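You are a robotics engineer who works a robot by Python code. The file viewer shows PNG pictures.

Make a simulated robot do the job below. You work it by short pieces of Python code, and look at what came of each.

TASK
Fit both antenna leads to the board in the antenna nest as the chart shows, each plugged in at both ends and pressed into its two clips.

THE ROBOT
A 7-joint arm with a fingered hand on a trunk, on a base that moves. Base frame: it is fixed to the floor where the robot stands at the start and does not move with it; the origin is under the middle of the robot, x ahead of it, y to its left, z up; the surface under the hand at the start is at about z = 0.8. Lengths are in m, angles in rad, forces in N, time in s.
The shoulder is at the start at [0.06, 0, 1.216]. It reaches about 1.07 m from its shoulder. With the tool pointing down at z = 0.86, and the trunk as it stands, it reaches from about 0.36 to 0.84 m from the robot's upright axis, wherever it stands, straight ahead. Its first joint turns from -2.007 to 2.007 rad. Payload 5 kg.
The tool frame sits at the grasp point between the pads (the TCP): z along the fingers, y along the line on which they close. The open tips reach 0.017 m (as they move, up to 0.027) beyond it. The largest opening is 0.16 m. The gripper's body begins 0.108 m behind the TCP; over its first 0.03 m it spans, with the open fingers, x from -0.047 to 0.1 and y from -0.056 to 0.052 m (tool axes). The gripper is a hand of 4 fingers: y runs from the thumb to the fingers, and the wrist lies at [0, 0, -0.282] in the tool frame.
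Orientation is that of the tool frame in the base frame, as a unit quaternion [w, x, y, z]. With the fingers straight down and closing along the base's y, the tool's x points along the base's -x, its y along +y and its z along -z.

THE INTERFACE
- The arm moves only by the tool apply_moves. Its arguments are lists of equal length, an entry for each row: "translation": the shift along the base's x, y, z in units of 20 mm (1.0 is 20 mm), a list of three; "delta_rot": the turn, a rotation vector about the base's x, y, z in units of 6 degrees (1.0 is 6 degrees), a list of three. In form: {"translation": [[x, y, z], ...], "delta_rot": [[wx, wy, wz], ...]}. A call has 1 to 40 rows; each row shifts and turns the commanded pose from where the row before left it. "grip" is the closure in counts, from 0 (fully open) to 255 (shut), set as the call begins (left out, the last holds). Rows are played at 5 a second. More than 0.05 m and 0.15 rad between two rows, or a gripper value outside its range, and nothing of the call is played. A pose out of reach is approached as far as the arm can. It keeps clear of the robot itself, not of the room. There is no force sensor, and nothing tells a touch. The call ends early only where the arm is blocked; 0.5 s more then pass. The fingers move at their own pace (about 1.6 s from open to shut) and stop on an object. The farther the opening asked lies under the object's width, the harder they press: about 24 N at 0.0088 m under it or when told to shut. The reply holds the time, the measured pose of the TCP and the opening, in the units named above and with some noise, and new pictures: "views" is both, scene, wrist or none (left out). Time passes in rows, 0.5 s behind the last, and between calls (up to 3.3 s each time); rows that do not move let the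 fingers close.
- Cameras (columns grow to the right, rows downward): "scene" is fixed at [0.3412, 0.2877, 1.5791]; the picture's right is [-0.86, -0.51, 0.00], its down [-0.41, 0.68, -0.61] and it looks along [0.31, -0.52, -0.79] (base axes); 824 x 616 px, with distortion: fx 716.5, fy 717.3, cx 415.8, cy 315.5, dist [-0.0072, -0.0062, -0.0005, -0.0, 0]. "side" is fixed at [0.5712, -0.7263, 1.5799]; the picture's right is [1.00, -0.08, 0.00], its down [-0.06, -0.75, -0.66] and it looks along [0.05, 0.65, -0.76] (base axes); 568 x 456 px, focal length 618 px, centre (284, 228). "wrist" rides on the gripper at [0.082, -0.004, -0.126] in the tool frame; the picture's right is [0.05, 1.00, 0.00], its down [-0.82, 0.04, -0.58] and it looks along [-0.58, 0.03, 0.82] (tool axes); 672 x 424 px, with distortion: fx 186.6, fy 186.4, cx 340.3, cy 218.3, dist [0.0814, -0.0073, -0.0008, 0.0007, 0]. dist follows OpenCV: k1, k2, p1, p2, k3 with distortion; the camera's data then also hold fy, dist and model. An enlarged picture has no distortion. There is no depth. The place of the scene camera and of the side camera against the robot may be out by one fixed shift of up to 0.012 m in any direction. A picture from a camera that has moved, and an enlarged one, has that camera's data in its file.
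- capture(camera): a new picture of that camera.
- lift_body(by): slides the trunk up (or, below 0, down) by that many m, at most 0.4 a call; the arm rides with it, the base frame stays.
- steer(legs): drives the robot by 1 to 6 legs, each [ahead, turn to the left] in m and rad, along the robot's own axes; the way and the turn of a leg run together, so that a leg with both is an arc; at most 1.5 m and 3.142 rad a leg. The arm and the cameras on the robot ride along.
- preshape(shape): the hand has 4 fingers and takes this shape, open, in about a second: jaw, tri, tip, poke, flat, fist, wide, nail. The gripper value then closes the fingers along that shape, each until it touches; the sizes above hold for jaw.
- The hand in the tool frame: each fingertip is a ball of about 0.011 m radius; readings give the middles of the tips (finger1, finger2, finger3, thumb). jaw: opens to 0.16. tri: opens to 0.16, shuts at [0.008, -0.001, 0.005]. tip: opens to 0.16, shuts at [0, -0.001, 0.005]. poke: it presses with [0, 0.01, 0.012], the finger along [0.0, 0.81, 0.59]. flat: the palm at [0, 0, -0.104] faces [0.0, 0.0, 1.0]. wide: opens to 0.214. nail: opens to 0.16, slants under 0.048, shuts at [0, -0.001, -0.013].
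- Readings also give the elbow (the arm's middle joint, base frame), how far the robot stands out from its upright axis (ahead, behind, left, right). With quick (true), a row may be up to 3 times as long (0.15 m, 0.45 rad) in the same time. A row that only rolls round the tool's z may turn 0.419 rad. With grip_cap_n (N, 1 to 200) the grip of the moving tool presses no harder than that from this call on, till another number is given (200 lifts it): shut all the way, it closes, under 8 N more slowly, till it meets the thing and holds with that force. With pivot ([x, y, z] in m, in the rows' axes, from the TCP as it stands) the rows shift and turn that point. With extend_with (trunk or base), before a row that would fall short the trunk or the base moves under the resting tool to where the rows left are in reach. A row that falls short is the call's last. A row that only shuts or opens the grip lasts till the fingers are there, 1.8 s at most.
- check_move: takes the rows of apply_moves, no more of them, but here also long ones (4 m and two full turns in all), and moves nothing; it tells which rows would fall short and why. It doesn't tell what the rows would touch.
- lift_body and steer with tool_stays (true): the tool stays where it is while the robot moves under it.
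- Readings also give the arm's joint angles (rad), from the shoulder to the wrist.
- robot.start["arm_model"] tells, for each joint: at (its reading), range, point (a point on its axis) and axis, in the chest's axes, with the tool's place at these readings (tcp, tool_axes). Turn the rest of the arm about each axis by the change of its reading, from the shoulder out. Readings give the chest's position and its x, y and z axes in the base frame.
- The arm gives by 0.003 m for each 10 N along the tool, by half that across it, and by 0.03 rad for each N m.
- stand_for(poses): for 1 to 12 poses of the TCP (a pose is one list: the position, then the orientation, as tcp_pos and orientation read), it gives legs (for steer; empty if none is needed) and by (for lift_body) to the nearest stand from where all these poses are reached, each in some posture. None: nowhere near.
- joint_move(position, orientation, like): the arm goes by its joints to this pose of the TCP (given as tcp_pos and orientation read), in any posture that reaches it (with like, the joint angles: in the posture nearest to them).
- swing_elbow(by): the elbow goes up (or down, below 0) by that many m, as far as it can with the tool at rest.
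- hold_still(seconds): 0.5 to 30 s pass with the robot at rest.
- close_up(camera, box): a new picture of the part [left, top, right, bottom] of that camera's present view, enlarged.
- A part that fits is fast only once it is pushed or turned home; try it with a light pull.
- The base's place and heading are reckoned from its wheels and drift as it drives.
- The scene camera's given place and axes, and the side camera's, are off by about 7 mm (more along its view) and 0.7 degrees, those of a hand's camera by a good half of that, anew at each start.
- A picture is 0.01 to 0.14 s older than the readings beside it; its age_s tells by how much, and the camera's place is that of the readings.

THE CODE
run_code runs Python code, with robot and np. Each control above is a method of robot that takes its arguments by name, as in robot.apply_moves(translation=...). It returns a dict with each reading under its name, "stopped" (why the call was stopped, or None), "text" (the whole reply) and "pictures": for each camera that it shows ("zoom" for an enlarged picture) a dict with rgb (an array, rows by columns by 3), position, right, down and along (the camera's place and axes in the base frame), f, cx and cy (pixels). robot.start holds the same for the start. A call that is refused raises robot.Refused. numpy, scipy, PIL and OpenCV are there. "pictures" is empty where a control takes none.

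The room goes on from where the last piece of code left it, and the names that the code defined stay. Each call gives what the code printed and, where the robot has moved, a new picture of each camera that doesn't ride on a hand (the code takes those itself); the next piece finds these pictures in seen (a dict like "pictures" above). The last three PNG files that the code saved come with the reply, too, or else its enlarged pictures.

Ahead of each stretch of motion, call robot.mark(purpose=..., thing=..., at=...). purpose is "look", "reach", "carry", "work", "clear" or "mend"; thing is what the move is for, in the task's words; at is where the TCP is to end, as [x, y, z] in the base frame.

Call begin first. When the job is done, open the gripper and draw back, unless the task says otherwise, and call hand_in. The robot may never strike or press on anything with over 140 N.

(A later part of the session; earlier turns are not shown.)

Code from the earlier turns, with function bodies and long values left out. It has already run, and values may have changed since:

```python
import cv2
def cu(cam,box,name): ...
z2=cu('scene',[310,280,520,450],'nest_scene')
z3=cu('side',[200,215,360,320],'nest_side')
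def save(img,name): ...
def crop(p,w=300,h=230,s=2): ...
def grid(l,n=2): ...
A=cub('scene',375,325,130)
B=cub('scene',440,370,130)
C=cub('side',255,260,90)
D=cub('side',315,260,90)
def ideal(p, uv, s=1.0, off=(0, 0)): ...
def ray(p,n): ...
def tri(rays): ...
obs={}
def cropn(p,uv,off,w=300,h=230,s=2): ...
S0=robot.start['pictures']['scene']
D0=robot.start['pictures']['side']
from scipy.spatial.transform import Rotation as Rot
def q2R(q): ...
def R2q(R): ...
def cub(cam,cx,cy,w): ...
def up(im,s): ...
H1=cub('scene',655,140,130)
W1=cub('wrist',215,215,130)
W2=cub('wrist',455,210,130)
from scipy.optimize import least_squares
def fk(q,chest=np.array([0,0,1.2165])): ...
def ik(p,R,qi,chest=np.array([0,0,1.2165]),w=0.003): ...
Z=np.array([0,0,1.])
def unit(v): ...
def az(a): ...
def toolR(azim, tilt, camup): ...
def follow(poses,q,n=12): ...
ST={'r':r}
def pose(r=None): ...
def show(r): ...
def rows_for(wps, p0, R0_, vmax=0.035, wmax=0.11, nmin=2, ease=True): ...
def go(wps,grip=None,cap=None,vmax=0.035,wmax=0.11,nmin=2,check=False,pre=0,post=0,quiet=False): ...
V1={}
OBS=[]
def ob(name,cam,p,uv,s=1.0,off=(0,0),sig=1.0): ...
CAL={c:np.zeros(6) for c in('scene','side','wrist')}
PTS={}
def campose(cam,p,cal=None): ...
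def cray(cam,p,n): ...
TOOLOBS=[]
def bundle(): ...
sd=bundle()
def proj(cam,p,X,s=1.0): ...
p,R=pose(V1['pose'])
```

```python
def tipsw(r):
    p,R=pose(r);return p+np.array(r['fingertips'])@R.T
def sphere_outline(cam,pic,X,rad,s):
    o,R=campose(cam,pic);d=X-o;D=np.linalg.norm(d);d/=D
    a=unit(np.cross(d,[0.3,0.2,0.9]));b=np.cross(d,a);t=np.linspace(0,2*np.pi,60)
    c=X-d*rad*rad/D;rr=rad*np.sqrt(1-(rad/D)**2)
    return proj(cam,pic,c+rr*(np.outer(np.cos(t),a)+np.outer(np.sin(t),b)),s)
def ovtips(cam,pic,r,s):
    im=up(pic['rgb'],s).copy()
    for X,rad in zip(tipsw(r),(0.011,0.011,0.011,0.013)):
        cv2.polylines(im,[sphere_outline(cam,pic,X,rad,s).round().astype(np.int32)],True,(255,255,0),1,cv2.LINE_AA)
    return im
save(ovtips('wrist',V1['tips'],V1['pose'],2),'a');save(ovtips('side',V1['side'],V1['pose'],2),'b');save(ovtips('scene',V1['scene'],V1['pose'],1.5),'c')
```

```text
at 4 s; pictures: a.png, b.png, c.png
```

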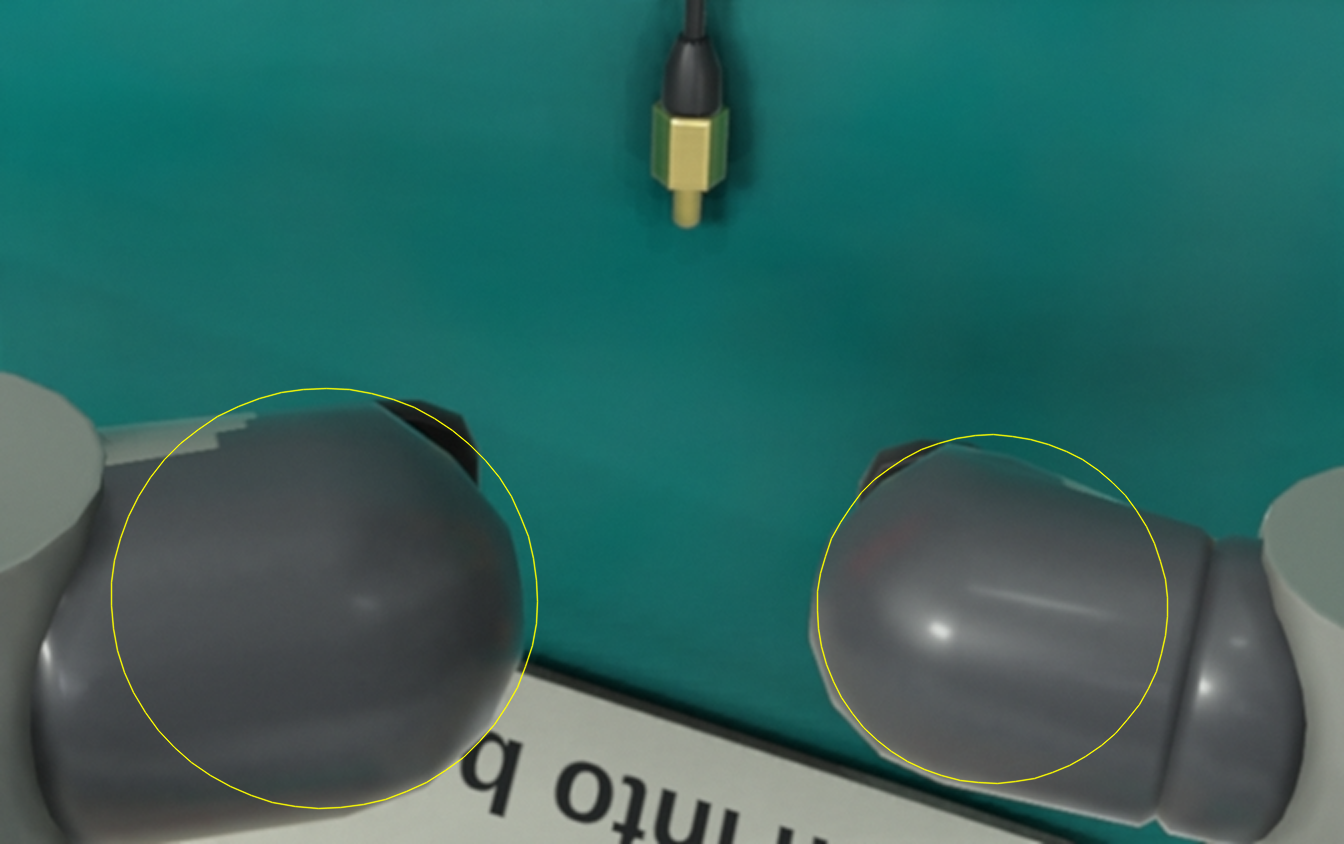

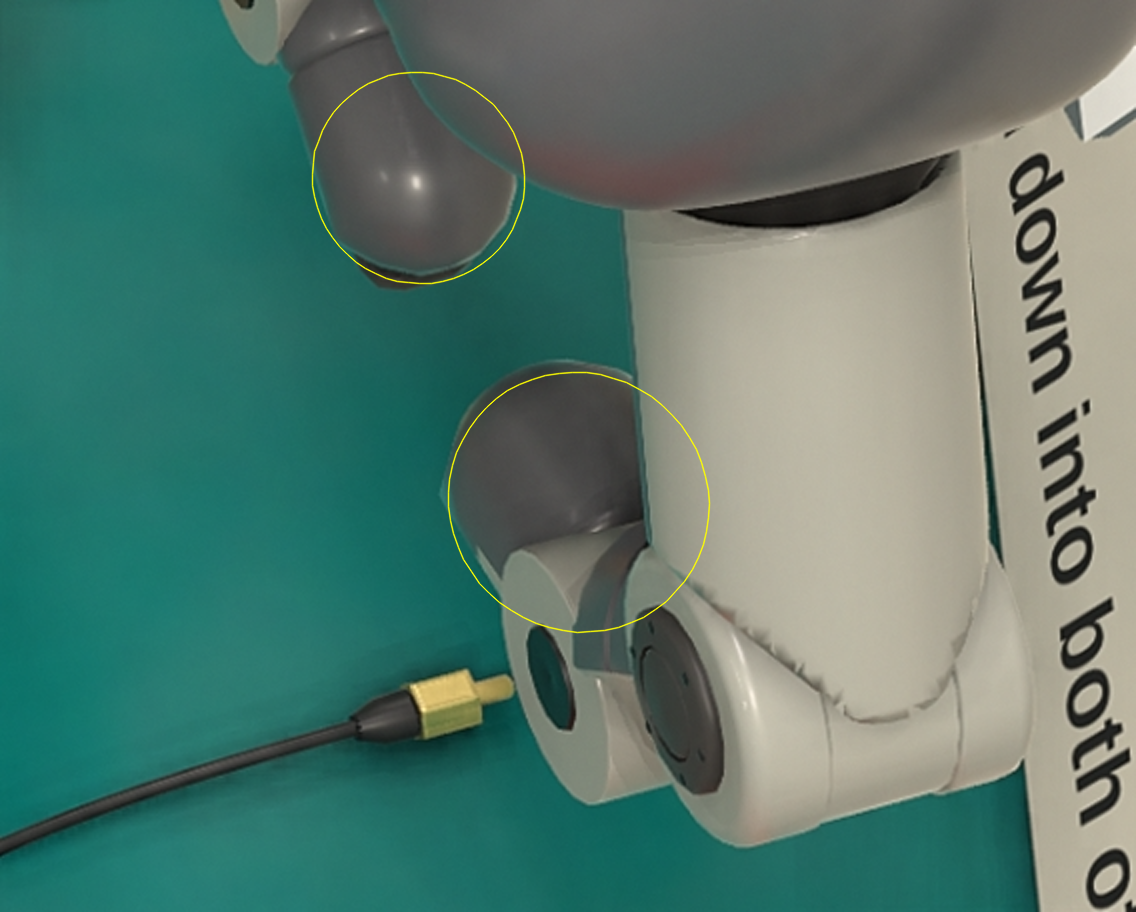

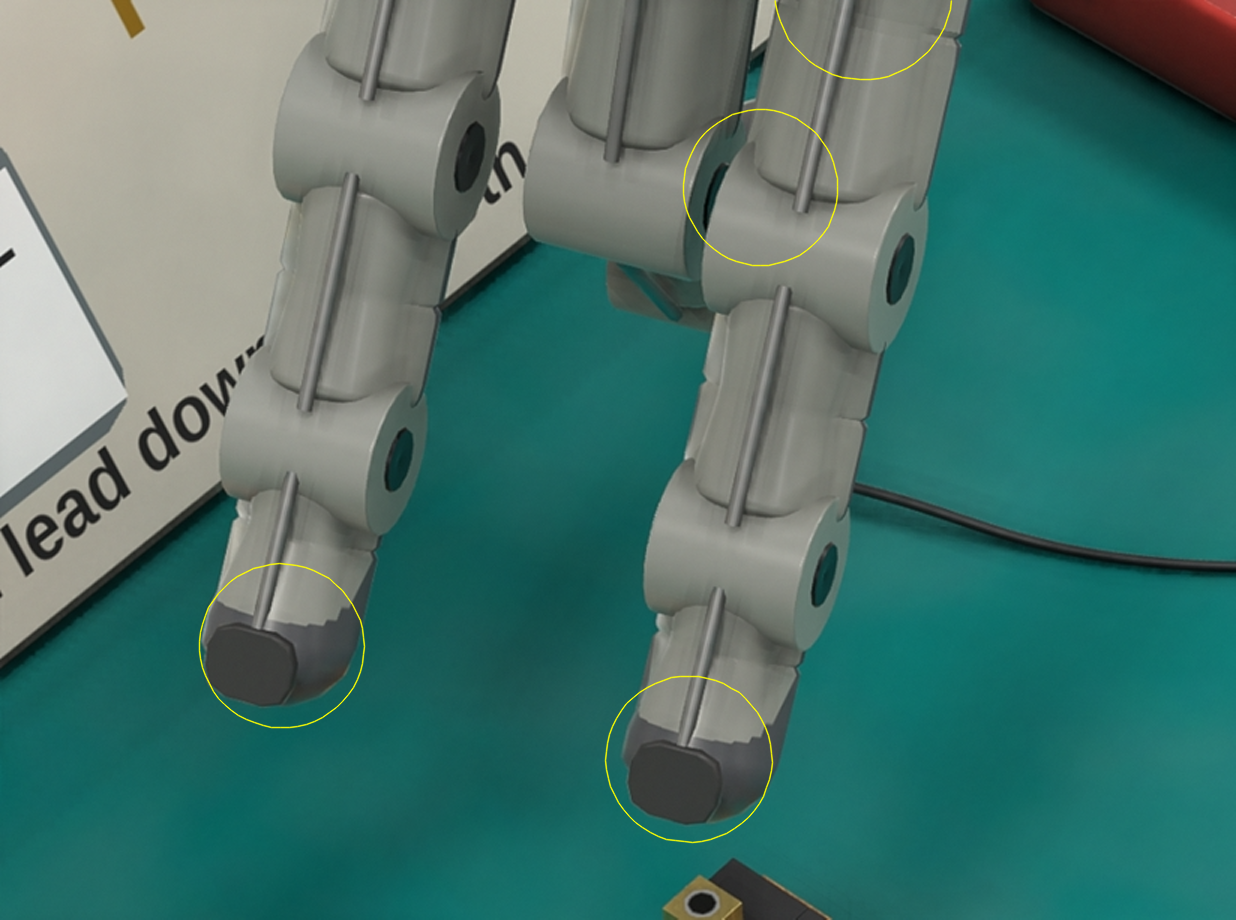

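```python
def tob(cam,pic,X,uv,s,mm=0.7):
    d=np.linalg.norm(X-pic['position'])
    TOOLOBS.append((cam,{k:np.array(pic[k]) for k in('position','right','down','along')},np.array(X),ideal(pic,uv,s),mm*1e-3/d))
tw=tipsw(V1['pose'])
tob('wrist',V1['tips'],tw[1],(985,615),2);tob('wrist',V1['tips'],tw[3],(316,606),2)
tob('side',V1['side'],tw[1],(415,172),2);tob('side',V1['side'],tw[3],(572,491),2)
tob('scene',V1['scene'],tw[2],(283,629),1.5,1.0);tob('scene',V1['scene'],tw[0],(701,745),1.5,1.0)
sd=bundle()
for n in PTS: print(n,PTS[n],sd[n])
def pr(cam,p,uv,s=1.0,off=(0,0)): return cray(cam,p,ideal(p,uv,s,off))
def onz(r_,z): o,d=r_;return o+d*(z-o[2])/d[2]
def totool(X,r=None): p,R=pose(r);return (np.array(X)-p)@R
# nail corner of finger2
for a,b in (((877,455),(358,258)),((862,490),(385,286))):
    X,e=tri([pr('wrist',V1['tips'],a,2),pr('side',V1['side'],b,2)]);print('nail',totool(X,V1['pose']),e)
# knuckle caps
w1=robot.capture(camera='wrist')['pictures']['wrist']
V1['d']=cub('wrist',235,228,170);V1['e']=cub('wrist',430,235,170)
save(np.vstack([up(V1['d']['rgb'],1.5),up(V1['e']['rgb'],1.5)]),'a')
```

```text
rms 0.2829506471479066
scene [-0.0003 -0.0006  0.0097  0.005   0.0008 -0.0096] sd [0.0028 0.0033 0.0028 0.0035 0.0027 0.0026]
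side [ 0.0018  0.0029  0.0009  0.0004 -0.006  -0.0047] sd [0.0025 0.0023 0.0025 0.0026 0.003  0.0027]
wrist [ 0.0039 -0.0008  0.0011 -0.0038  0.0022  0.0013] sd [0.0005 0.0004 0.001  0.0016 0.0015 0.0031]
antB [ 0.692  -0.1919  0.8552] [0.0006 0.0005 0.0008]
antG [ 0.6991 -0.1404  0.8552] [0.0007 0.0006 0.0008]
bA_boot [ 0.7429 -0.3071  0.8039] [0.0006 0.0005 0.0009]
bA_tip [ 0.7612 -0.3029  0.8036] [0.0006 0.0005 0.001 ]
bB_boot [ 0.4909 -0.3618  0.8039] [0.0009 0.001  0.0009]
bB_tip [ 0.4725 -0.366   0.8038] [0.001  0.0011 0.001 ]
cam [ 0.6597 -0.1605  0.8546] [0.0007 0.0006 0.0008]
cell [ 0.5636 -0.165   0.8553] [0.0008 0.0008 0.0008]
clampB [ 0.5332 -0.1799  0.8508] [0.0009 0.0009 0.0008]
clampG [ 0.5431 -0.1088  0.8508] [0.001  0.0009 0.0008]
clipB1 [ 0.6439 -0.1955  0.8512] [0.0008 0.0008 0.0011]
clipB2 [ 0.5995 -0.1896  0.8512] [0.0009 0.0009 0.0011]
clipG1 [ 0.6539 -0.1236  0.8512] [0.0009 0.0009 0.0011]
clipG2 [ 0.6095 -0.1175  0.8513] [0.001  0.0009 0.0011]
dot1 [ 0.5512 -0.1421  0.847 ] [0.0009 0.0009 0.0008]
dot2 [ 0.5424 -0.1721  0.847 ] [0.0009 0.0008 0.0008]
dot3 [ 0.5334 -0.1187  0.847 ] [0.001  0.0009 0.0008]
gA_boot [ 0.816  -0.0578  0.8039] [0.001  0.0009 0.0009]
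gA_tip [ 0.8335 -0.064   0.8037] [0.001  0.0009 0.001 ]
gB_boot [0.5745 0.0327 0.804 ] [0.0013 0.0011 0.001 ]
gB_tip [0.5571 0.0391 0.8042] [0.0013 0.0011 0.0012]
knob [ 0.5173 -0.5683  0.8872] [0.0014 0.0013 0.0021]
ring [ 0.5997 -0.18    0.8474] [0.0008 0.0007 0.0008]
scrBfar [ 0.703  -0.2225  0.8112] [0.0006 0.0006 0.0009]
scrBnear [ 0.503  -0.1952  0.8112] [0.001  0.0009 0.0009]
scrGfar [ 0.718  -0.1138  0.8112] [0.0008 0.0007 0.0009]
scrGnear [ 0.518  -0.0863  0.8111] [0.001  0.0011 0.0009]
wifi [ 0.5682 -0.1313  0.8553] [0.0009 0.0008 0.0008]
nail [ 0.0092  0.0119 -0.0099] [0.000618387081769447, 0.0006183870817693644]
nail [ 0.0053  0.011  -0.0059] [0.0005769223687692331, 0.0005769223687691652]
at 4 s; pictures: a.png
```

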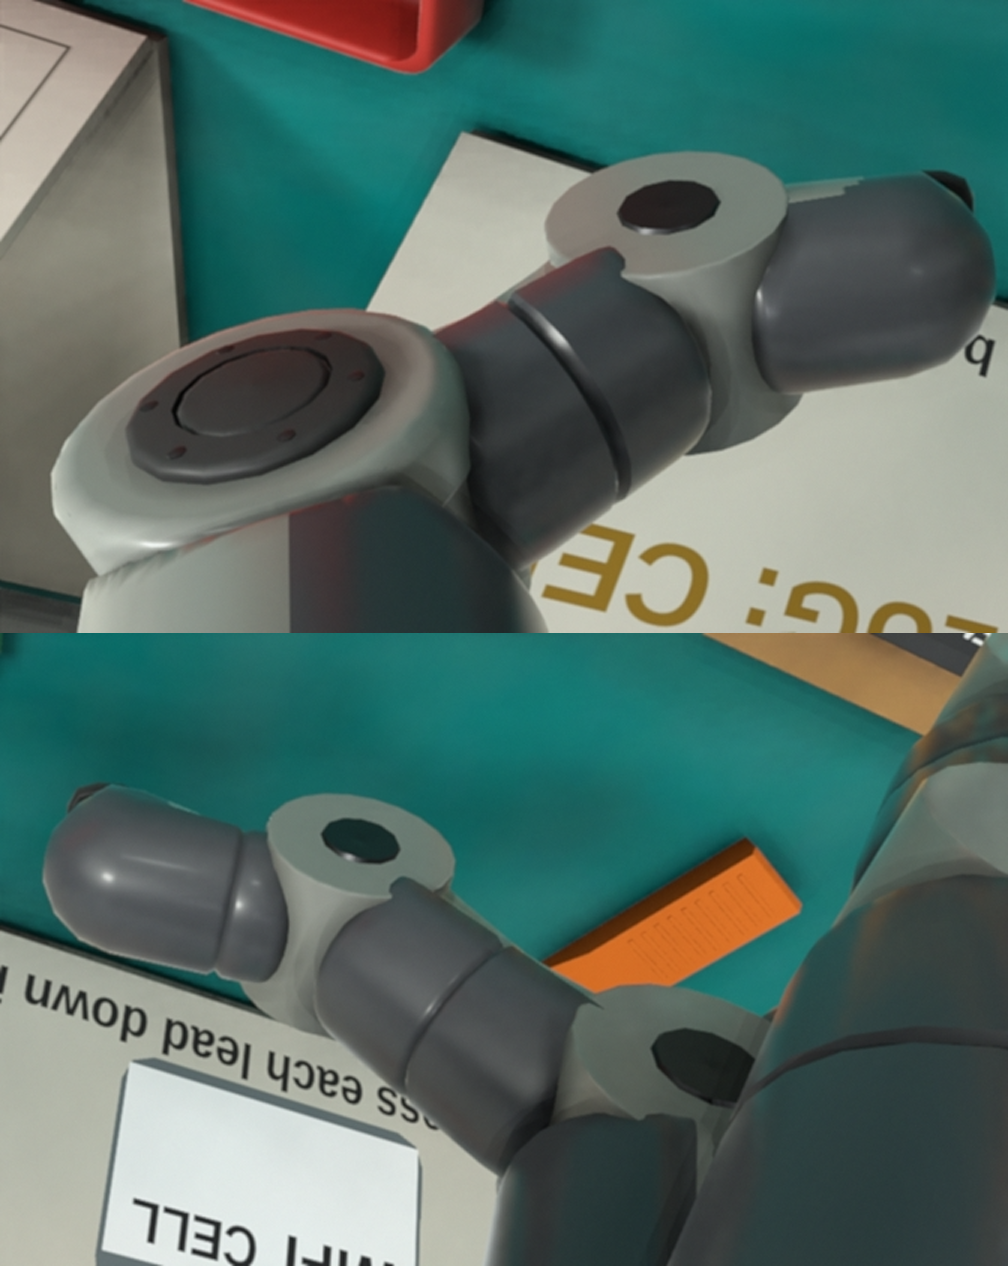

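```python
def onx(r_,x,r):
    p,R=pose(r);o=(r_[0]-p)@R;d=r_[1]@R;return o+d*(x-o[0])/d[0]
P1=V1['pose']
for nm,a,b in (('thDIP',(668,205),(550,677)),('thPIP',(255,390),(667,690))):
    X,e=tri([pr('wrist',V1['d'],a,1.5),pr('side',V1['side'],b,2)]);print(nm,totool(X,P1),e)
print('fDIP',onx(pr('wrist',V1['e'],(360,207),1.5),0.0135,P1),'fPIP',onx(pr('wrist',V1['e'],(705,434),1.5),0.015,P1))
for uv in ((415,401),(462,415),(478,455),(478,480),(920,441),(880,452),(862,485)):
    print(uv,[onx(pr('wrist',V1['tips'],uv,2),x,P1) for x in (0.008,0.006,0.004,0.002,0)])
def full(cam,uv):
    p=robot.start['pictures'][cam]
    if 'dist' in p:
        K=np.array([[p['f'],0,p['cx']],[0,p['fy'],p['cy']],[0,0,1]])
        n=cv2.undistortPoints(np.array([[uv]],float),K,p['dist'])[0,0]
    else: n=ideal(p,uv)
    return cray(cam,p,n)
print('tray',[tri([full('scene',a),full('side',b)]) for a,b in (((409,190),(430,424)),((490,236),(308,417)))])
print('tray far',[onz(full('scene',a),0.818) for a in ((467,142),(546,178))])
print('holder',[tri([full('scene',a),full('side',b)]) for a,b in (((504,252),(285,418)),((559,261),(227,442)))],[onz(full('scene',a),0.812) for a in ((509,233),(564,241))])
print('edge',[onz(full('side',a),0.8) for a in ((157,455),(205,200),(243,10))])
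print('chart',[onz(full('side',a),0.8) for a in ((445,431),(419,193))],tri([full('scene',(35,155)),full('side',(556,72))]))
print('fan base',[onz(full('scene',a),0.8) for a in ((570,184),(643,222),(600,213))])
print('pack',[onz(full('side',a),0.8) for a in ((252,157),(279,160),(286,130))])
print('orange',[onz(full('side',a),0.8) for a in ((373,260),(408,272),(412,260))])
def trace(cam,pic,pts): return np.array([onz(full(cam,p),0.8015) for p in pts])
gb=trace('side',None,[(251,190),(262,192),(275,194),(290,193),(305,191),(320,191),(335,196),(350,204),(365,212),(380,217),(401,221)])
bb=trace('side',None,[(199,407),(215,404),(235,402),(255,404),(275,406),(295,404),(312,397),(328,384),(345,372),(365,363),(385,357)])
print('len',np.linalg.norm(np.diff(gb,axis=0),axis=1).sum(),np.linalg.norm(np.diff(bb,axis=0),axis=1).sum())
```

```text
thDIP [ 0.0135 -0.0448 -0.0219] [0.00025415150811899527, 0.0002541515081191883]
thPIP [ 0.0166 -0.0665 -0.0572] [0.0007636728495532331, 0.0007636728495531043]
fDIP [ 0.0135  0.042  -0.0236] fPIP [ 0.015   0.0621 -0.0582]
(415, 401) [array([ 0.008 , -0.0171, -0.0027]), array([ 0.006 , -0.0175,  0.0006]), array([ 0.004 , -0.018 ,  0.0039]), array([ 0.002 , -0.0184,  0.0072]), array([ 0.    , -0.0188,  0.0105])]
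(462, 415) [array([ 0.008 , -0.014 , -0.0042]), array([ 0.006 , -0.0144, -0.0009]), array([ 0.004 , -0.0147,  0.0023]), array([ 0.002 , -0.015 ,  0.0056]), array([ 0.    , -0.0154,  0.0089])]
(478, 455) [array([ 0.008 , -0.0126, -0.0088]), array([ 0.006 , -0.0129, -0.0056]), array([ 0.004 , -0.0132, -0.0025]), array([ 0.002 , -0.0135,  0.0006]), array([ 0.    , -0.0138,  0.0038])]
(478, 480) [array([ 0.008 , -0.0124, -0.0116]), array([ 0.006 , -0.0127, -0.0085]), array([ 0.004 , -0.013 , -0.0054]), array([ 0.002 , -0.0133, -0.0024]), array([ 0.    , -0.0135,  0.0007])]
(920, 441) [array([ 0.008 ,  0.0147, -0.005 ]), array([ 0.006 ,  0.0152, -0.0017]), array([0.004 , 0.0156, 0.0015]), array([0.002 , 0.0161, 0.0047]), array([0.    , 0.0165, 0.008 ])]
(880, 452) [array([ 0.008 ,  0.0121, -0.0065]), array([ 0.006 ,  0.0125, -0.0033]), array([ 0.004 ,  0.0129, -0.0001]), array([0.002 , 0.0133, 0.0031]), array([0.    , 0.0136, 0.0063])]
(862, 485) [array([ 0.008 ,  0.0108, -0.0103]), array([ 0.006 ,  0.0111, -0.0072]), array([ 0.004 ,  0.0115, -0.0041]), array([ 0.002 ,  0.0118, -0.0011]), array([0.    , 0.0122, 0.002 ])]
tray [(array([ 0.7793, -0.4174,  0.8231]), [0.001321700684633167, 0.0013217006846329457]), (array([ 0.6272, -0.3961,  0.8232]), [0.0002294287296728916, 0.00022942872967289467])]
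tray far [array([ 0.7605, -0.57  ,  0.818 ]), array([ 0.6129, -0.5585,  0.818 ])]
holder [(array([ 0.599 , -0.3896,  0.8109]), [0.0005190034745276361, 0.0005190034745276783]), (array([ 0.5238, -0.4156,  0.8109]), [0.0007826947024520158, 0.0007826947024520155])] [array([ 0.6102, -0.4265,  0.812 ]), array([ 0.5344, -0.4543,  0.812 ])]
edge [array([ 0.4338, -0.4214,  0.8   ]), array([0.4905, 0.0199, 0.8   ]), array([0.5761, 0.6447, 0.8   ])]
chart [array([ 0.8043, -0.4181,  0.8   ]), array([0.8642, 0.0082, 0.8   ])] (array([ 1.0081, -0.0248,  1.0662]), [0.0006072452309575932, 0.0006072452309577055])
fan base [array([ 0.5807, -0.5859,  0.8   ]), array([ 0.4512, -0.566 ,  0.8   ]), array([ 0.5146, -0.5496,  0.8   ])]
pack [array([0.5763, 0.1234, 0.8   ]), array([0.6256, 0.1114, 0.8   ]), array([0.645 , 0.1951, 0.8   ])]
orange [array([ 0.7587, -0.1329,  0.8   ]), array([ 0.8094, -0.1607,  0.8   ]), array([ 0.8207, -0.1377,  0.8   ])]
len 0.2755513362884282 0.275756863867965
at 4 s; pictures: none, as the robot has not moved
```

```python
c=robot.capture(camera='wrist');print([k for k in c]);print({a:b for a,b in c['pictures']['wrist'].items() if a!='rgb'})
r=robot.hold_still(seconds=0.5);ST['r']=r;show(r)
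c=robot.capture(camera='wrist');print({a:b for a,b in c['pictures']['wrist'].items() if a!='rgb'})
def camoff(pic,r):
    p,R=pose(r);return (pic['position']-p)@R,Rot.from_matrix(R.T@np.c_[pic['right'],pic['down'],pic['along']]).as_rotvec()
print(camoff(robot.start['pictures']['wrist'],robot.start),camoff(V1['tips'],P1),camoff(c['pictures']['wrist'],r))
print(fk(np.array(r['joint angles']),np.array(r['chest position']))[0],fk(np.array(P1['joint angles']),np.array(P1['chest position']))[0])
```

```text
['stopped', 'text', 'taken', 'pictures']
{'position': array([ 0.6676, -0.3294,  1.0001]), 'right': array([-0.2569,  0.9665,  0.0025]), 'down': array([0.7881, 0.2079, 0.5795]), 'along': array([ 0.5595,  0.1508, -0.815 ]), 'f': 186.6, 'cx': 340.3, 'cy': 218.3, 'fy': 186.4, 'dist': array([ 0.0814, -0.0073, -0.0008,  0.0007,  0.    ]), 'model': 'radial', 'age_s': 0.022}
t 4.9 stopped None tcp [0.7465, -0.3065, 0.8745] q [0.001, -0.104, 0.995, 0.001] open 0.0182 
 tips [[0.0301, 0.122, -0.0125], [-0.0001, 0.0193, -0.0124], [-0.03, 0.1219, -0.0126], [-0.0001, -0.0223, -0.014]] 
 joints [0.522, 1.281, 0.272, 0.759, -0.66, 1.33, -2.47] chest [-0.0003, -0.0003, 1.2165]
{'position': array([ 0.6675, -0.3294,  1.0002]), 'right': array([-0.2567,  0.9665,  0.0022]), 'down': array([0.7875, 0.2079, 0.5803]), 'along': array([ 0.5604,  0.1506, -0.8144]), 'f': 186.6, 'cx': 340.3, 'cy': 218.3, 'fy': 186.4, 'dist': array([ 0.0814, -0.0073, -0.0008,  0.0007,  0.    ]), 'model': 'radial', 'age_s': 0.031}
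(array([ 0.0822, -0.0067, -0.1249]), array([-0.4914, -0.4689,  1.4652])) (array([ 0.0816, -0.0058, -0.126 ]), array([-0.4918, -0.4659,  1.4673])) (array([ 0.0818, -0.0058, -0.1259]), array([-0.4923, -0.467 ,  1.4672]))
[ 0.7459 -0.3069  0.8749] [ 0.7458 -0.3072  0.8745]
at 5 s; pictures: scene, side
```

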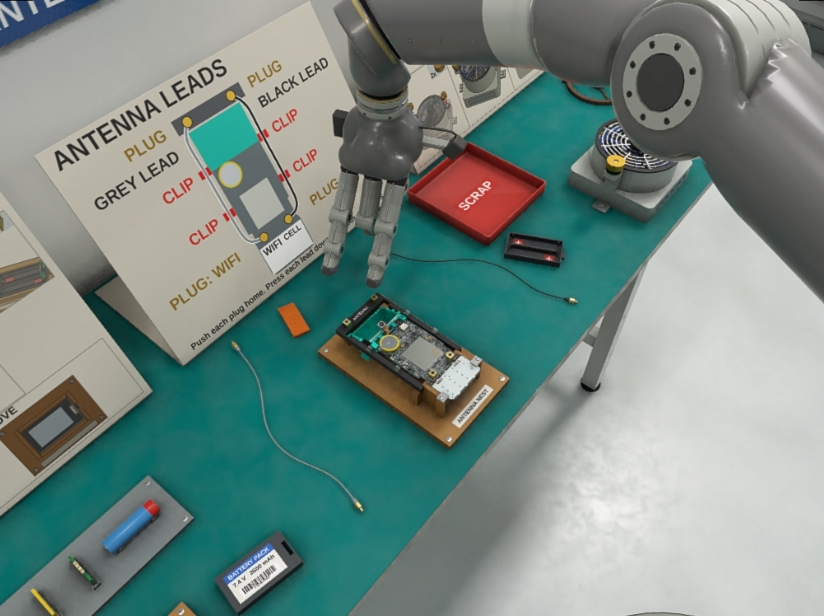

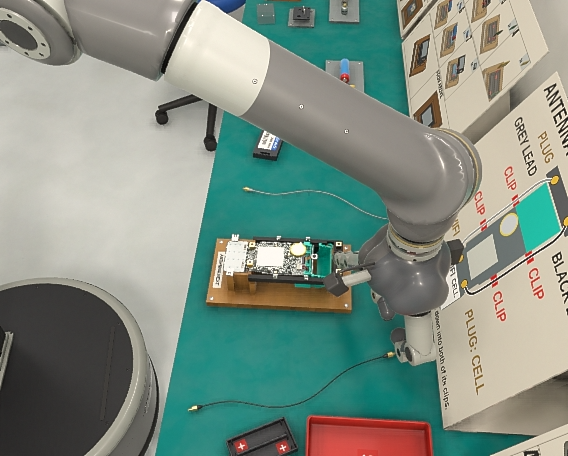

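```python
CO=camoff(V1['tips'],P1);COt=CO[0];COR=Rot.from_rotvec(CO[1]).as_matrix()
def handpose(pic):
    R=np.c_[pic['right'],pic['down'],pic['along']];U,_,Vt=np.linalg.svd(R);R=U@Vt@COR.T
    return pic['position']-R@COt,R
O=(PTS['antG']+PTS['antB'])/2;O[2]=0
U_=unit(O[:2]-(PTS['wifi']+PTS['cell'])[:2]/2);U_=np.r_[U_,0];V_=np.cross(Z,U_);RB=np.c_[U_,V_,Z]
def tob_(X): return (np.array(X)-O)@RB
def fromb(x): return O+RB@np.array(x)
print('azimuth',np.degrees(np.arctan2(U_[1],U_[0])))
def t2(nm,*a):
    X,e=tri([pr(*x) for x in a]);print(nm,(tob_(X)*1000).round(1),(np.array(e)*1000).round(1));return X
for n in PTS: print(n,(tob_(PTS[n])*1000).round(1))
do=(909,0)
t2('can nG',('scene',B,(509,497),1.6),('side',C,(490,230),1.6));t2('can fB',('scene',B,(456,153),1.6),('side',C,(733,427),1.6))
t2('coin',('scene',A,(805,668),1.6),('side',D,(1194,255),1.6,do))
t2('railB end',('scene',B,(876,260),1.6),('side',C,(387,549),1.6));t2('railG end',('scene',B,(467,684),1.6),('side',C,(435,127),1.6));t2('railG end in',('scene',B,(502,655),1.6),('side',C,(432,163),1.6))
t2('bar G',('scene',A,(262,540),1.6),('side',D,(1646,169),1.6,do));t2('bar B',('scene',A,(681,159),1.6),('side',D,(1644,594),1.6,do),('wrist',V1['a'],(705,517),2))
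t2('clipB1 out far',('scene',A,(977,335),1.6),('wrist',V1['b'],(343,305),2));t2('clipB1 out near',('scene',A,(1013,360),1.6),('wrist',V1['b'],(415,215),2))
t2('clipB1 in far',('scene',A,(952,361),1.6),('wrist',V1['b'],(388,335),2));t2('clipB1 in near',('scene',A,(988,388),1.6),('wrist',V1['b'],(462,243),2))
t2('clipG1 out far',('scene',A,(569,722),1.6),('wrist',V1['b'],(1001,725),2));t2('clipG1 out near',('scene',A,(606,749),1.6),('wrist',V1['b'],(1079,657),2))
t2('clipG1 in far',('scene',A,(596,697),1.6),('wrist',V1['b'],(958,708),2));t2('clipG1 in near',('scene',A,(632,724),1.6),('wrist',V1['b'],(1042,634),2))
t2('teal G block',('scene',A,(660,737),1.6),('wrist',V1['b'],(1037,578),2))
t2('teal B block',('scene',A,(973,416),1.6),('wrist',V1['b'],(497,256),2))
t2('white conn',('scene',A,(993,497),1.6),('wrist',V1['b'],(722,150),2))
t2('gold',('scene',B,(525,163),1.6),('side',C,(675,450),1.6))
t2('cube corner',('scene',A,(652,238),1.6),('wrist',V1['a'],(1041,519),2))
t2('clampG corner',('scene',B,(686,703),1.6),('side',C,(282,169),1.6))
t2('teal rim',('scene',A,(727,302),1.6),('wrist',V1['a'],(925,352),2))
t2('plate corner',('wrist',V1['a'],(212,433),2),('side',z3,(537,378),1))
```

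```text
azimuth -7.898362852553507
antB [ -0.  -26.  855.2]
antG [  0.   26.  855.2]
bA_boot [  66.2 -133.1  803.9]
bA_tip [  83.9 -126.5  803.6]
bB_boot [-175.9 -221.9  803.9]
bB_tip [-193.5 -228.6  803.8]
cam [-36.3   0.7 854.6]
cell [-130.9  -17.   855.3]
clampB [-159.   -36.   850.8]
clampG [-158.9   35.9  850.8]
clipB1 [-47.1 -36.2 851.2]
clipB2 [-92.  -36.4 851.2]
clipG1 [-47.1  36.4 851.2]
clipG2 [-91.9  36.4 851.3]
dot1 [-146.3    4.   847. ]
dot2 [-150.9  -27.   847. ]
dot3 [-167.2   24.7  847. ]
gA_boot [104.4 123.9 803.9]
gA_tip [122.5 120.1 803.7]
gB_boot [-147.2  180.3  804. ]
gB_tip [-165.4  184.3  804.2]
knob [-121.3 -422.8  887.2]
ring [-93.  -26.9 847.4]
scrBfar [ 15.1 -54.8 811.2]
scrBnear [-186.8  -55.2  811.2]
scrGfar [ 15.   54.9 811.2]
scrGnear [-186.8   54.7  811.1]
wifi [-130.9   17.   855.3]
can nG [-120.9   17.5  849.9] [0.6 0.6]
can fB [-82.9 -17.7 849.6] [0.4 0.4]
coin [-61.   14.5 851.8] [0.1 0.1]
railB end [-131.5  -40.1  845.9] [0.2 0.2]
railG end [-131.8   39.6  846.8] [0.1 0.1]
railG end in [-131.9   33.3  845.6] [0. 0.]
bar G [  6.7  39.9 846.4] [0.2 0.2]
bar B [  6.7 -39.8 846.6] [0.  0.1 0.2]
clipB1 out far [-44.  -38.9 851.5] [0.1 0.1]
clipB1 out near [-49.9 -38.9 851.2] [0. 0.]
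clipB1 in far [-44.1 -33.8 851.2] [0.1 0.1]
clipB1 in near [-50.2 -33.8 850.7] [0. 0.]
clipG1 out far [-44.2  38.9 851.8] [0.1 0.1]
clipG1 out near [-50.1  38.9 851.5] [0.2 0.2]
clipG1 in far [-43.9  34.  851.6] [0.3 0.3]
clipG1 in near [-50.   34.2 851.5] [0.2 0.2]
teal G block [-53.   32.2 849.1] [0. 0.]
teal B block [-51.  -29.7 849.6] [0. 0.]
white conn [-61.3 -21.4 849.8] [0.1 0.1]
gold [-90.8 -22.1 849.4] [0.1 0.1]
cube corner [ -3.8 -22.5 855. ] [0.1 0.1]
clampG corner [-154.1   27.   850. ] [0.2 0.2]
teal rim [-10.2 -29.  840.8] [0.1 0.1]
plate corner [ 22.  -61.2 809.5] [0.2 0.2]
at 5 s; pictures: none, as the robot has not moved
```

```python
def fib(n):
    i=np.arange(n)+0.5;ph=np.arccos(1-2*i/n);th=np.pi*(1+5**.5)*i;return np.c_[np.cos(th)*np.sin(ph),np.sin(th)*np.sin(ph),np.cos(ph)]
def caps(a,b,r,n=200,k=5): return np.vstack([np.array(a)+(np.array(b)-np.array(a))*s+r*fib(n) for s in np.linspace(0,1,k)])
def cylx(c,r,hw):
    t=np.linspace(0,2*np.pi,28,endpoint=False)
    return np.vstack([np.c_[np.full(28,x),rr*np.cos(t),rr*np.sin(t)]+c for x in (-hw,0,hw) for rr in (r,r/2)])
def boxp(lo,hi,n=6):
    g=np.meshgrid(*[np.linspace(a,b,n) for a,b in zip(lo,hi)]);return np.c_[g[0].ravel(),g[1].ravel(),g[2].ravel()]
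def handmodel(gap=0.0):
    g=gap/2;M={}
    f,fd,fp=np.array([0,.011+g,-.012]),np.array([0,.034+g,-.023]),np.array([0,.058+g/2,-.056])
    t,td,tp=np.array([0,-.013-g,-.014]),np.array([0,-.036-g,-.022]),np.array([0,-.062-g/2,-.055])
    M['ftip']=caps(f,fd,.011,400);M['ttip']=caps(t,td,.013,400)
    M['fnail']=np.array([[x,.0035+g+dy,-.0012] for x,dy in((-.004,0),(0,0),(.004,0),(-.0065,.003),(.0065,.003))])
    M['tnail']=np.array([[x,-.0042-g-dy,-.001] for x,dy in((-.004,0),(0,0),(.004,0),(-.0075,.003),(.0075,.003))])
    M['fdip']=np.vstack([cylx(fd,.0125,.0135),caps(fd,fp,.012,80),cylx(fp,.015,.015)])
    M['tdip']=np.vstack([cylx(td,.0135,.0135),caps(td,tp,.014,80),cylx(tp,.016,.0166),caps(tp,[0,-.04,-.12],.016,80)])
    for nm,x in(('park1',.03),('park3',-.03)):
        M[nm]=np.vstack([caps([x,.1225,-.0128],[x,.108,-.034],.0115,150),cylx(np.array([x,.108,-.034]),.0125,.0135),caps([x,.108,-.034],[x,.04,-.11],.015,80,8)])
    M['palm']=np.vstack([boxp([-.05,-.056,-.19],[.05,.056,-.104]),caps([0,0,-.24],[0,0,-.3],.055)])
    M['cam']=boxp([.065,-.024,-.15],[.1,.018,-.108]);M['box']=boxp([-.067,-.02,-.19],[-.04,.02,-.14])
    return M
BOX={'table':([-.228,-1,.7],[.6,1,.8003]),'plate':([-.194,-.062,.8],[.022,.062,.8098]),'bar':([-.007,-.04,.838],[.007,.04,.8465]),
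 'railG':([-.132,.033,.838],[0,.04,.8465]),'railB':([-.132,-.04,.838],[0,-.033,.8465]),'board':([-.171,-.031,.81],[-.05,.031,.848]),
 'can':([-.121,-.018,.84],[-.083,.018,.85]),'coin':([-.073,.003,.84],[-.049,.027,.852]),'camm':([-.041,-.004,.84],[-.032,.005,.8546]),'teal':([-.066,-.032,.82],[-.04,.032,.8498]),'teal2':([-.04,-.032,.82],[-.008,.032,.845]),
 'clampB':([-.164,-.04,.81],[-.154,-.027,.8515]),'clampG':([-.164,.027,.81],[-.154,.04,.8515])}
for n in('antG','antB','wifi','cell'):
    c=tob_(PTS[n]);BOX[n]=([c[0]-.00375,c[1]-.00375,.84],[c[0]+.00375,c[1]+.00375,.8552])
for n in('clipG1','clipG2','clipB1','clipB2'):
    c=tob_(PTS[n]);BOX[n]=([c[0]-.003,c[1]-.0026,.84],[c[0]+.003,c[1]+.0026,.8515])
BOX['tray']=([-.033,-.4,.8],[.122,-.236,.8235]);BOX['holder']=([-.135,-.31,.8],[-.045,-.232,.8115]);BOX['pack']=([-.16,.265,.8],[-.1,.36,.815])
BOX['orange']=([.056,.015,.8],[.12,.05,.807]);BOX['fan']=([-.19,-.56,.8],[-.05,-.41,.89])
def clear(p,R,M=None,top=6,skip=()):
    M=M or handmodel();out=[]
    for hn,P in M.items():
        W=tob_(p+P@R.T);best=(9,None)
        for bn,(lo,hi) in BOX.items():
            if bn in skip: continue
            q=np.maximum(np.array(lo)-W,W-np.array(hi));d=(np.linalg.norm(np.maximum(q,0),axis=1)+np.minimum(q.max(1),0)).min()
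            if d<best[0]: best=(d,bn)
        n=unit([-0.266,0,0.165]);d=((W-[0.147,0,0.8])@n).min()
        if d<best[0]: best=(d,'chart')
        out.append((round(float(best[0])*1000,1),hn,best[1]))
    return sorted(out)[:top]
print('chart base',tob_([0.8043,-0.4181,0.8]),tob_([0.8642,0.0082,0.8]),tob_([1.0081,-0.0248,1.0662]),'edge',tob_([0.4338,-0.4214,0.8]),tob_([0.4905,0.0199,0.8]))
print('tray',tob_([0.7793,-0.4174,0.82]),tob_([0.6272,-0.3961,0.82]),'holder',tob_([0.599,-0.3896,.81]),tob_([0.5238,-0.4156,.81]),tob_([0.5344,-0.4543,.81]))
def grasp_pose(J,paz,alpha,beta,camup,press=0.0):
    R=toolR(paz,alpha,camup);h=az(paz)
    sgn=np.sign((Rot.from_rotvec(h*0.01).as_matrix()@R)[2,1]);R=Rot.from_rotvec(h*sgn*np.radians(beta)).as_matrix()@R
    M=handmodel();zn=min((M['fnail']@R.T)[:,2].min(),9)
    p=np.array([J[0],J[1],0.8003-zn-press]);c=R@np.array([0,-0.0005,-0.013]);p[:2]-=(c@h)*h[:2]
    lat=np.cross(Z,h);p[:2]-=((R@np.array([0,-0.0005,-0.0045]))@lat)*lat[:2]
    return p,R
pd=PTS['bB_tip']-PTS['bB_boot'];pd[2]=0;pd=unit(pd);paz=np.degrees(np.arctan2(pd[1],pd[0]));J=PTS['bB_boot']+0.007*pd;print(paz,J)
for al,be in((0,0),(15,3.5),(20,5),(25,6.3)):
    p,R=grasp_pose(J,paz,al,be,True);print(al,be,p,clear(p,R,top=7))
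def ins_pose(sock,haz,ax_t,front_t,h=0.0):
    # ax_t: plug axis (toward pin) in tool frame; front_t: hex front centre in tool frame; haz: azimuth from socket to hand
    a=unit(ax_t);b=unit(np.array([0,0,-1.])-a*(a@[0,0,-1.]))
    R=np.c_[-Z,az(haz),np.cross(-Z,az(haz))]@np.c_[a,b,np.cross(a,b)].T
    return sock+Z*h-R@front_t,R
for camup in (True,False):
  p,R=grasp_pose(J,paz,20,5,camup);ax_t=R.T@pd;front_t=R.T@(J+0.007*pd-p);print(camup,ax_t,front_t)
  for s,hs in (('cell',(150,172,190,210,235,262)),('antB',(200,230,262,280,300,82))):
    for hz in hs:
        print(' ',s,hz,clear(*ins_pose(PTS[s],hz,ax_t,front_t),top=5))
```

```text
chart base [ 0.1423 -0.2346  0.8   ] [0.1431 0.1959 0.8   ] [0.2901 0.183  1.0662] edge [-0.2242 -0.2888  0.8   ] [-0.2287  0.1561  0.8   ]
tray [ 0.1175 -0.2374  0.82  ] [-0.0361 -0.2372  0.82  ] holder [-0.0649 -0.2346  0.81  ] [-0.1359 -0.2707  0.81  ] [-0.12   -0.3076  0.81  ]
-167.20073850192443 [ 0.484  -0.3633  0.8039]
0 0 [ 0.4839 -0.3629  0.7991] [(-0.2, 'ftip', 'table'), (-0.2, 'tnail', 'table'), (-0.2, 'ttip', 'table'), (0.0, 'fnail', 'table'), (0.2, 'park3', 'table'), (7.0, 'tdip', 'table'), (9.3, 'fdip', 'table')]
15 3.5 [ 0.4806 -0.3633  0.8004] [(-1.3, 'tnail', 'table'), (-0.2, 'ttip', 'table'), (0.0, 'fnail', 'table'), (0.8, 'park3', 'table'), (1.4, 'ftip', 'table'), (2.6, 'tdip', 'table'), (8.8, 'fdip', 'table')]
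20 5 [ 0.4795 -0.3635  0.8008] [(-1.7, 'tnail', 'table'), (-0.4, 'ttip', 'table'), (0.0, 'fnail', 'table'), (0.7, 'tdip', 'table'), (1.5, 'park3', 'table'), (1.8, 'ftip', 'table'), (8.7, 'fdip', 'table')]
25 6.3 [ 0.4785 -0.3636  0.8012] [(-2.1, 'tnail', 'table'), (-1.1, 'tdip', 'table'), (-0.9, 'ttip', 'table'), (0.0, 'fnail', 'table'), (1.8, 'park3', 'table'), (2.0, 'ftip', 'table'), (8.4, 'fdip', 'table')]
True [0.9397 0.     0.342 ] [ 0.0035 -0.0006 -0.0021]
  cell 150 [(-2.5, 'fdip', 'wifi'), (-1.2, 'ftip', 'wifi'), (-0.8, 'tdip', 'clampB'), (-0.3, 'ttip', 'clampB'), (-0.2, 'fnail', 'cell')]
  cell 172 [(-0.1, 'tnail', 'cell'), (0.3, 'fnail', 'cell'), (0.5, 'ttip', 'cell'), (0.8, 'fdip', 'board'), (0.8, 'ftip', 'cell')]
  cell 190 [(-0.6, 'tnail', 'cell'), (0.3, 'fnail', 'cell'), (0.4, 'ftip', 'cell'), (0.8, 'fdip', 'board'), (1.1, 'ttip', 'cell')]
  cell 210 [(-0.7, 'tnail', 'cell'), (-0.1, 'fnail', 'cell'), (0.5, 'cam', 'table'), (0.8, 'fdip', 'board'), (1.3, 'ftip', 'cell')]
  cell 235 [(-0.4, 'fnail', 'cell'), (-0.2, 'tnail', 'cell'), (0.5, 'cam', 'table'), (0.8, 'fdip', 'board'), (0.9, 'ttip', 'cell')]
  cell 262 [(-2.3, 'fdip', 'clampB'), (-0.5, 'tdip', 'clipB2'), (-0.1, 'tnail', 'cell'), (0.3, 'fnail', 'cell'), (0.5, 'cam', 'table')]
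  antB 200 [(-11.5, 'park1', 'board'), (-3.0, 'fdip', 'camm'), (-1.7, 'palm', 'board'), (-0.9, 'tnail', 'antB'), (0.0, 'ftip', 'camm')]
  antB 230 [(-19.0, 'park1', 'board'), (-0.6, 'fdip', 'teal'), (-0.6, 'fnail', 'antB'), (-0.3, 'tnail', 'antB'), (0.4, 'cam', 'table')]
  antB 262 [(-3.5, 'park1', 'railB'), (-0.1, 'tnail', 'antB'), (0.3, 'fnail', 'antB'), (0.4, 'cam', 'table'), (0.5, 'ttip', 'antB')]
  antB 280 [(-0.6, 'tnail', 'antB'), (0.3, 'fnail', 'antB'), (0.4, 'cam', 'table'), (0.4, 'ftip', 'antB'), (1.1, 'ttip', 'antB')]
  antB 300 [(-0.9, 'tnail', 'antB'), (-0.1, 'fnail', 'antB'), (0.4, 'cam', 'table'), (1.2, 'ftip', 'antB'), (1.3, 'ttip', 'antB')]
  antB 82 [(-1.9, 'tdip', 'camm'), (-0.9, 'ttip', 'camm'), (-0.1, 'tnail', 'antB'), (0.3, 'fnail', 'antB'), (0.4, 'cam', 'table')]
False [-0.9397 -0.      0.342 ] [-0.0035 -0.0006 -0.0021]
  cell 150 [(-3.1, 'ttip', 'wifi'), (-2.6, 'tdip', 'wifi'), (-0.8, 'fdip', 'clampB'), (-0.7, 'tnail', 'cell'), (0.3, 'fnail', 'cell')]
  cell 172 [(-0.1, 'tnail', 'cell'), (0.1, 'tdip', 'board'), (0.3, 'fnail', 'cell'), (0.6, 'ftip', 'cell'), (1.0, 'ttip', 'cell')]
  cell 190 [(-0.1, 'tnail', 'cell'), (-0.0, 'fnail', 'cell'), (0.1, 'tdip', 'board'), (0.3, 'ttip', 'cell'), (1.0, 'ftip', 'cell')]
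  cell 210 [(-0.7, 'fnail', 'cell'), (-0.4, 'tnail', 'cell'), (0.1, 'tdip', 'board'), (1.1, 'ttip', 'cell'), (1.6, 'ftip', 'cell')]
  cell 235 [(-0.7, 'tnail', 'cell'), (0.1, 'tdip', 'board'), (0.2, 'fnail', 'cell'), (0.7, 'ftip', 'cell'), (1.3, 'ttip', 'cell')]
  cell 262 [(-5.3, 'park3', 'teal2'), (-2.2, 'tdip', 'clampB'), (-0.4, 'fdip', 'clipB2'), (-0.4, 'ttip', 'clampB'), (-0.1, 'tnail', 'cell')]
  antB 200 [(-3.1, 'tdip', 'camm'), (-1.7, 'palm', 'board'), (-1.6, 'ttip', 'camm'), (-0.4, 'fnail', 'antB'), (-0.2, 'tnail', 'antB')]
  antB 230 [(-0.9, 'tnail', 'antB'), (-0.8, 'tdip', 'teal'), (0.1, 'fnail', 'antB'), (1.0, 'ftip', 'antB'), (1.3, 'ttip', 'antB')]
  antB 262 [(-0.1, 'tnail', 'antB'), (0.3, 'fnail', 'antB'), (0.3, 'tdip', 'clipB1'), (0.5, 'ftip', 'antB'), (1.0, 'ttip', 'antB')]
  antB 280 [(-0.1, 'tnail', 'antB'), (-0.0, 'fnail', 'antB'), (0.1, 'ttip', 'antB'), (0.9, 'ftip', 'antB'), (5.5, 'tdip', 'railB')]
  antB 300 [(-0.7, 'fnail', 'antB'), (-0.4, 'tnail', 'antB'), (1.1, 'ttip', 'antB'), (1.5, 'ftip', 'antB'), (8.7, 'palm', 'chart')]
  antB 82 [(-19.0, 'park3', 'board'), (-0.7, 'fdip', 'camm'), (-0.1, 'tnail', 'antB'), (0.3, 'fnail', 'antB'), (0.5, 'ftip', 'antB')]
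at 5 s; pictures: none, as the robot has not moved
```

```python
Jg=PTS['bB_boot']+0.006*pd
pg,Rg=grasp_pose(Jg,paz,20,5,True);ax_t=Rg.T@pd;front_t=Rg.T@(PTS['bB_boot']+0.014*pd-pg)
def chk(wps):
    p,R=pose();T,W=rows_for(wps,p,R,0.12,0.3,ease=False)
    c=robot.check_move(translation=T,delta_rot=W);print(len(T),c['text'])
for hz in (172,195,215):
    pi_,Ri=ins_pose(PTS['cell'],hz,ax_t,front_t)
    wps=[(pg+Z*0.05,Rg),(pg,Rg),(pg+Z*0.06,Rg),(pi_+Z*0.04,Ri),(pi_,Ri)]
    print(hz,clear(pi_,Ri));chk(wps)
    follow([('w%d'%i,a,b) for i,(a,b) in enumerate(wps)],np.array(ST['r']['joint angles']))
```

```text
172 [(0.3, 'tnail', 'cell'), (0.5, 'fnail', 'cell'), (0.8, 'ttip', 'cell'), (1.4, 'ftip', 'cell'), (1.8, 'fdip', 'board'), (2.4, 'tdip', 'clampB')]
9 every row is in reach
fingertips at the last pose, as now bent (base frame): [[0.564, -0.04, 0.835], [0.559, -0.143, 0.864], [0.584, -0.042, 0.892], [0.551, -0.183, 0.865]]
w0 turn 21 err 0.0000 [ 0.72  1.02  0.16  1.42 -0.73  1.23 -2.51] elbow [ 0.33 -0.23  1.39]
w1 turn 0 err 0.0000 [ 0.71  1.12  0.15  1.38 -0.73  1.17 -2.47] elbow [ 0.34 -0.23  1.35]
w2 turn 0 err 0.0000 [ 0.72  1.    0.16  1.43 -0.73  1.25 -2.52] elbow [ 0.33 -0.22  1.39]
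w3 turn 93 err 0.0000 [ 1.23  1.25  0.6   2.41 -0.06 -1.44 -1.91] elbow [ 0.21 -0.35  1.31]
w4 turn 0 err 0.0000 [ 1.21  1.35  0.55  2.33 -0.11 -1.47 -1.91] elbow [ 0.22 -0.35  1.27]
195 [(0.3, 'tnail', 'cell'), (0.4, 'fnail', 'cell'), (1.4, 'ftip', 'cell'), (1.5, 'ttip', 'cell'), (1.8, 'fdip', 'board'), (7.3, 'tdip', 'railB')]
9 every row is in reach
fingertips at the last pose, as now bent (base frame): [[0.516, -0.05, 0.836], [0.552, -0.147, 0.864], [0.535, -0.044, 0.892], [0.561, -0.187, 0.865]]
w0 turn 21 err 0.0000 [ 0.72  1.02  0.16  1.42 -0.73  1.23 -2.51] elbow [ 0.33 -0.23  1.39]
w1 turn 0 err 0.0000 [ 0.71  1.12  0.15  1.38 -0.73  1.17 -2.47] elbow [ 0.34 -0.23  1.35]
w2 turn 0 err 0.0000 [ 0.72  1.    0.16  1.43 -0.73  1.25 -2.52] elbow [ 0.33 -0.22  1.39]
w3 turn 90 err 0.0000 [ 1.8   1.58  0.94  2.25 -0.72 -0.34 -2.57] elbow [ 0.   -0.38  1.19]
w4 turn 0 err 0.0000 [ 1.81  1.68  0.89  2.18 -0.81 -0.32 -2.59] elbow [-0.   -0.38  1.15]
215 [(0.3, 'fnail', 'cell'), (0.3, 'tnail', 'cell'), (1.5, 'cam', 'table'), (1.8, 'fdip', 'board'), (1.8, 'ftip', 'cell'), (2.0, 'ttip', 'cell')]
9 every row is in reach
fingertips at the last pose, as now bent (base frame): [[0.48, -0.073, 0.835], [0.547, -0.152, 0.864], [0.496, -0.061, 0.892], [0.569, -0.187, 0.864]]
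w0 turn 21 err 0.0000 [ 0.72  1.02  0.16  1.42 -0.73  1.23 -2.51] elbow [ 0.33 -0.23  1.39]
w1 turn 0 err 0.0000 [ 0.71  1.12  0.15  1.38 -0.73  1.17 -2.47] elbow [ 0.34 -0.23  1.35]
w2 turn 0 err 0.0000 [ 0.72  1.    0.16  1.43 -0.73  1.25 -2.52] elbow [ 0.33 -0.22  1.39]
w3 turn 91 err 0.0001 [ 1.91  1.84  1.17  2.02 -0.92  0.47 -3.  ] elbow [-0.03 -0.36  1.1 ]
w4 turn 0 err 0.0000 [ 1.95  1.98  1.16  1.96 -1.08  0.55 -3.  ] elbow [-0.03 -0.34  1.05]
at 5 s; pictures: scene, side
```

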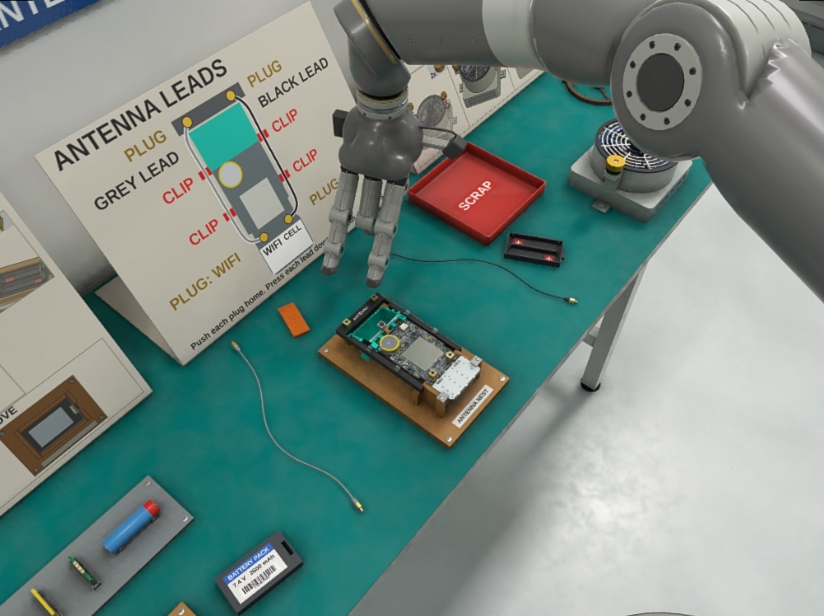

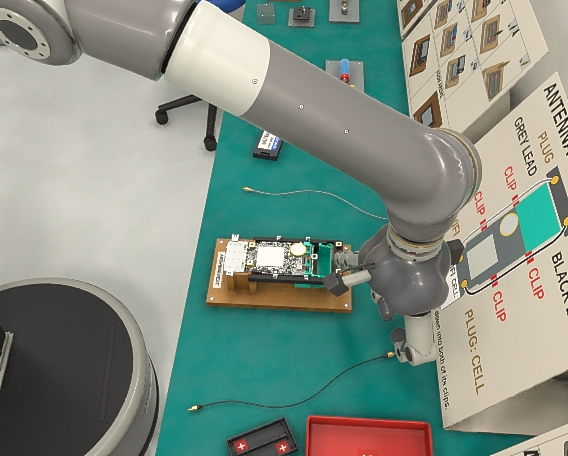

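```python
def pathclear(wps,M=None,skip=()):
    p,R=pose();T,W=rows_for(wps,p,R,0.015,0.06,ease=False);worst=[]
    for t,w in zip(T,W):
        p=p+np.array(t)*0.02;R=Rot.from_rotvec(np.array(w)*np.radians(6)).as_matrix()@R
        worst.append(clear(p,R,M,top=1,skip=skip)[0]+(p.round(3),))
    print('path',[w[0] for w in worst],min(worst,key=lambda a:a[0]))
wps=[(np.array([0.53,-0.355,0.875]),Rg),(pg+Z*0.018,Rg)]
pathclear(wps,handmodel(0.018))
robot.mark(purpose='reach',thing='black lead plug',at=pg.round(4).tolist())
r=go(wps)
V2={'pose':r,'tips':cub('wrist',336,205,112)}
print(handpose(V2['tips'])[0]-pose()[0])
def plugpts(tipend,d):  # points along the plug: tip, hex front, junction, boot end
    return np.array([tipend+d*s for s in (0,-0.005,-0.012,-0.019)])
def mark_pts(im,cam,pic,X,s,col=(255,0,0)):
    for u in proj(cam,pic,X,s): cv2.drawMarker(im,tuple(int(round(a)) for a in u),col,cv2.MARKER_CROSS,14,1)
    return im
im=ovtips('wrist',V2['tips'],r,2);mark_pts(im,'wrist',V2['tips'],plugpts(PTS['bB_boot']+0.019*pd,pd),2);save(im,'a')
```

```text
path [23.8, 29.8, 22.7, 21.0, 22.3, 28.5, 25.0, 26.3, 31.6, 30.2, 32.5, 37.9, 42.1, 44.5, 45.3, 41.8, 39.0, 29.0, 20.4, 15.5] (15.5, 'tnail', 'table', array([ 0.48 , -0.363,  0.819]))
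t 7.6 stopped None tcp [0.4808, -0.3601, 0.8188] q [-0.176, -0.115, 0.977, 0.021] open 0.0178 
 tips [[0.0301, 0.122, -0.0125], [-0.0001, 0.0193, -0.0124], [-0.03, 0.1219, -0.0126], [-0.0001, -0.0223, -0.014]] 
 joints [0.707, 1.075, 0.148, 1.405, -0.721, 1.182, -2.475] chest [-0.0003, -0.0003, 1.2165]
 err mm [ 0.3  3.2 -0. ] deg [-0.29 -0.16 -0.2 ]
[-0.0002 -0.0007  0.0005]
at 8 s; pictures: scene, side, a.png
```

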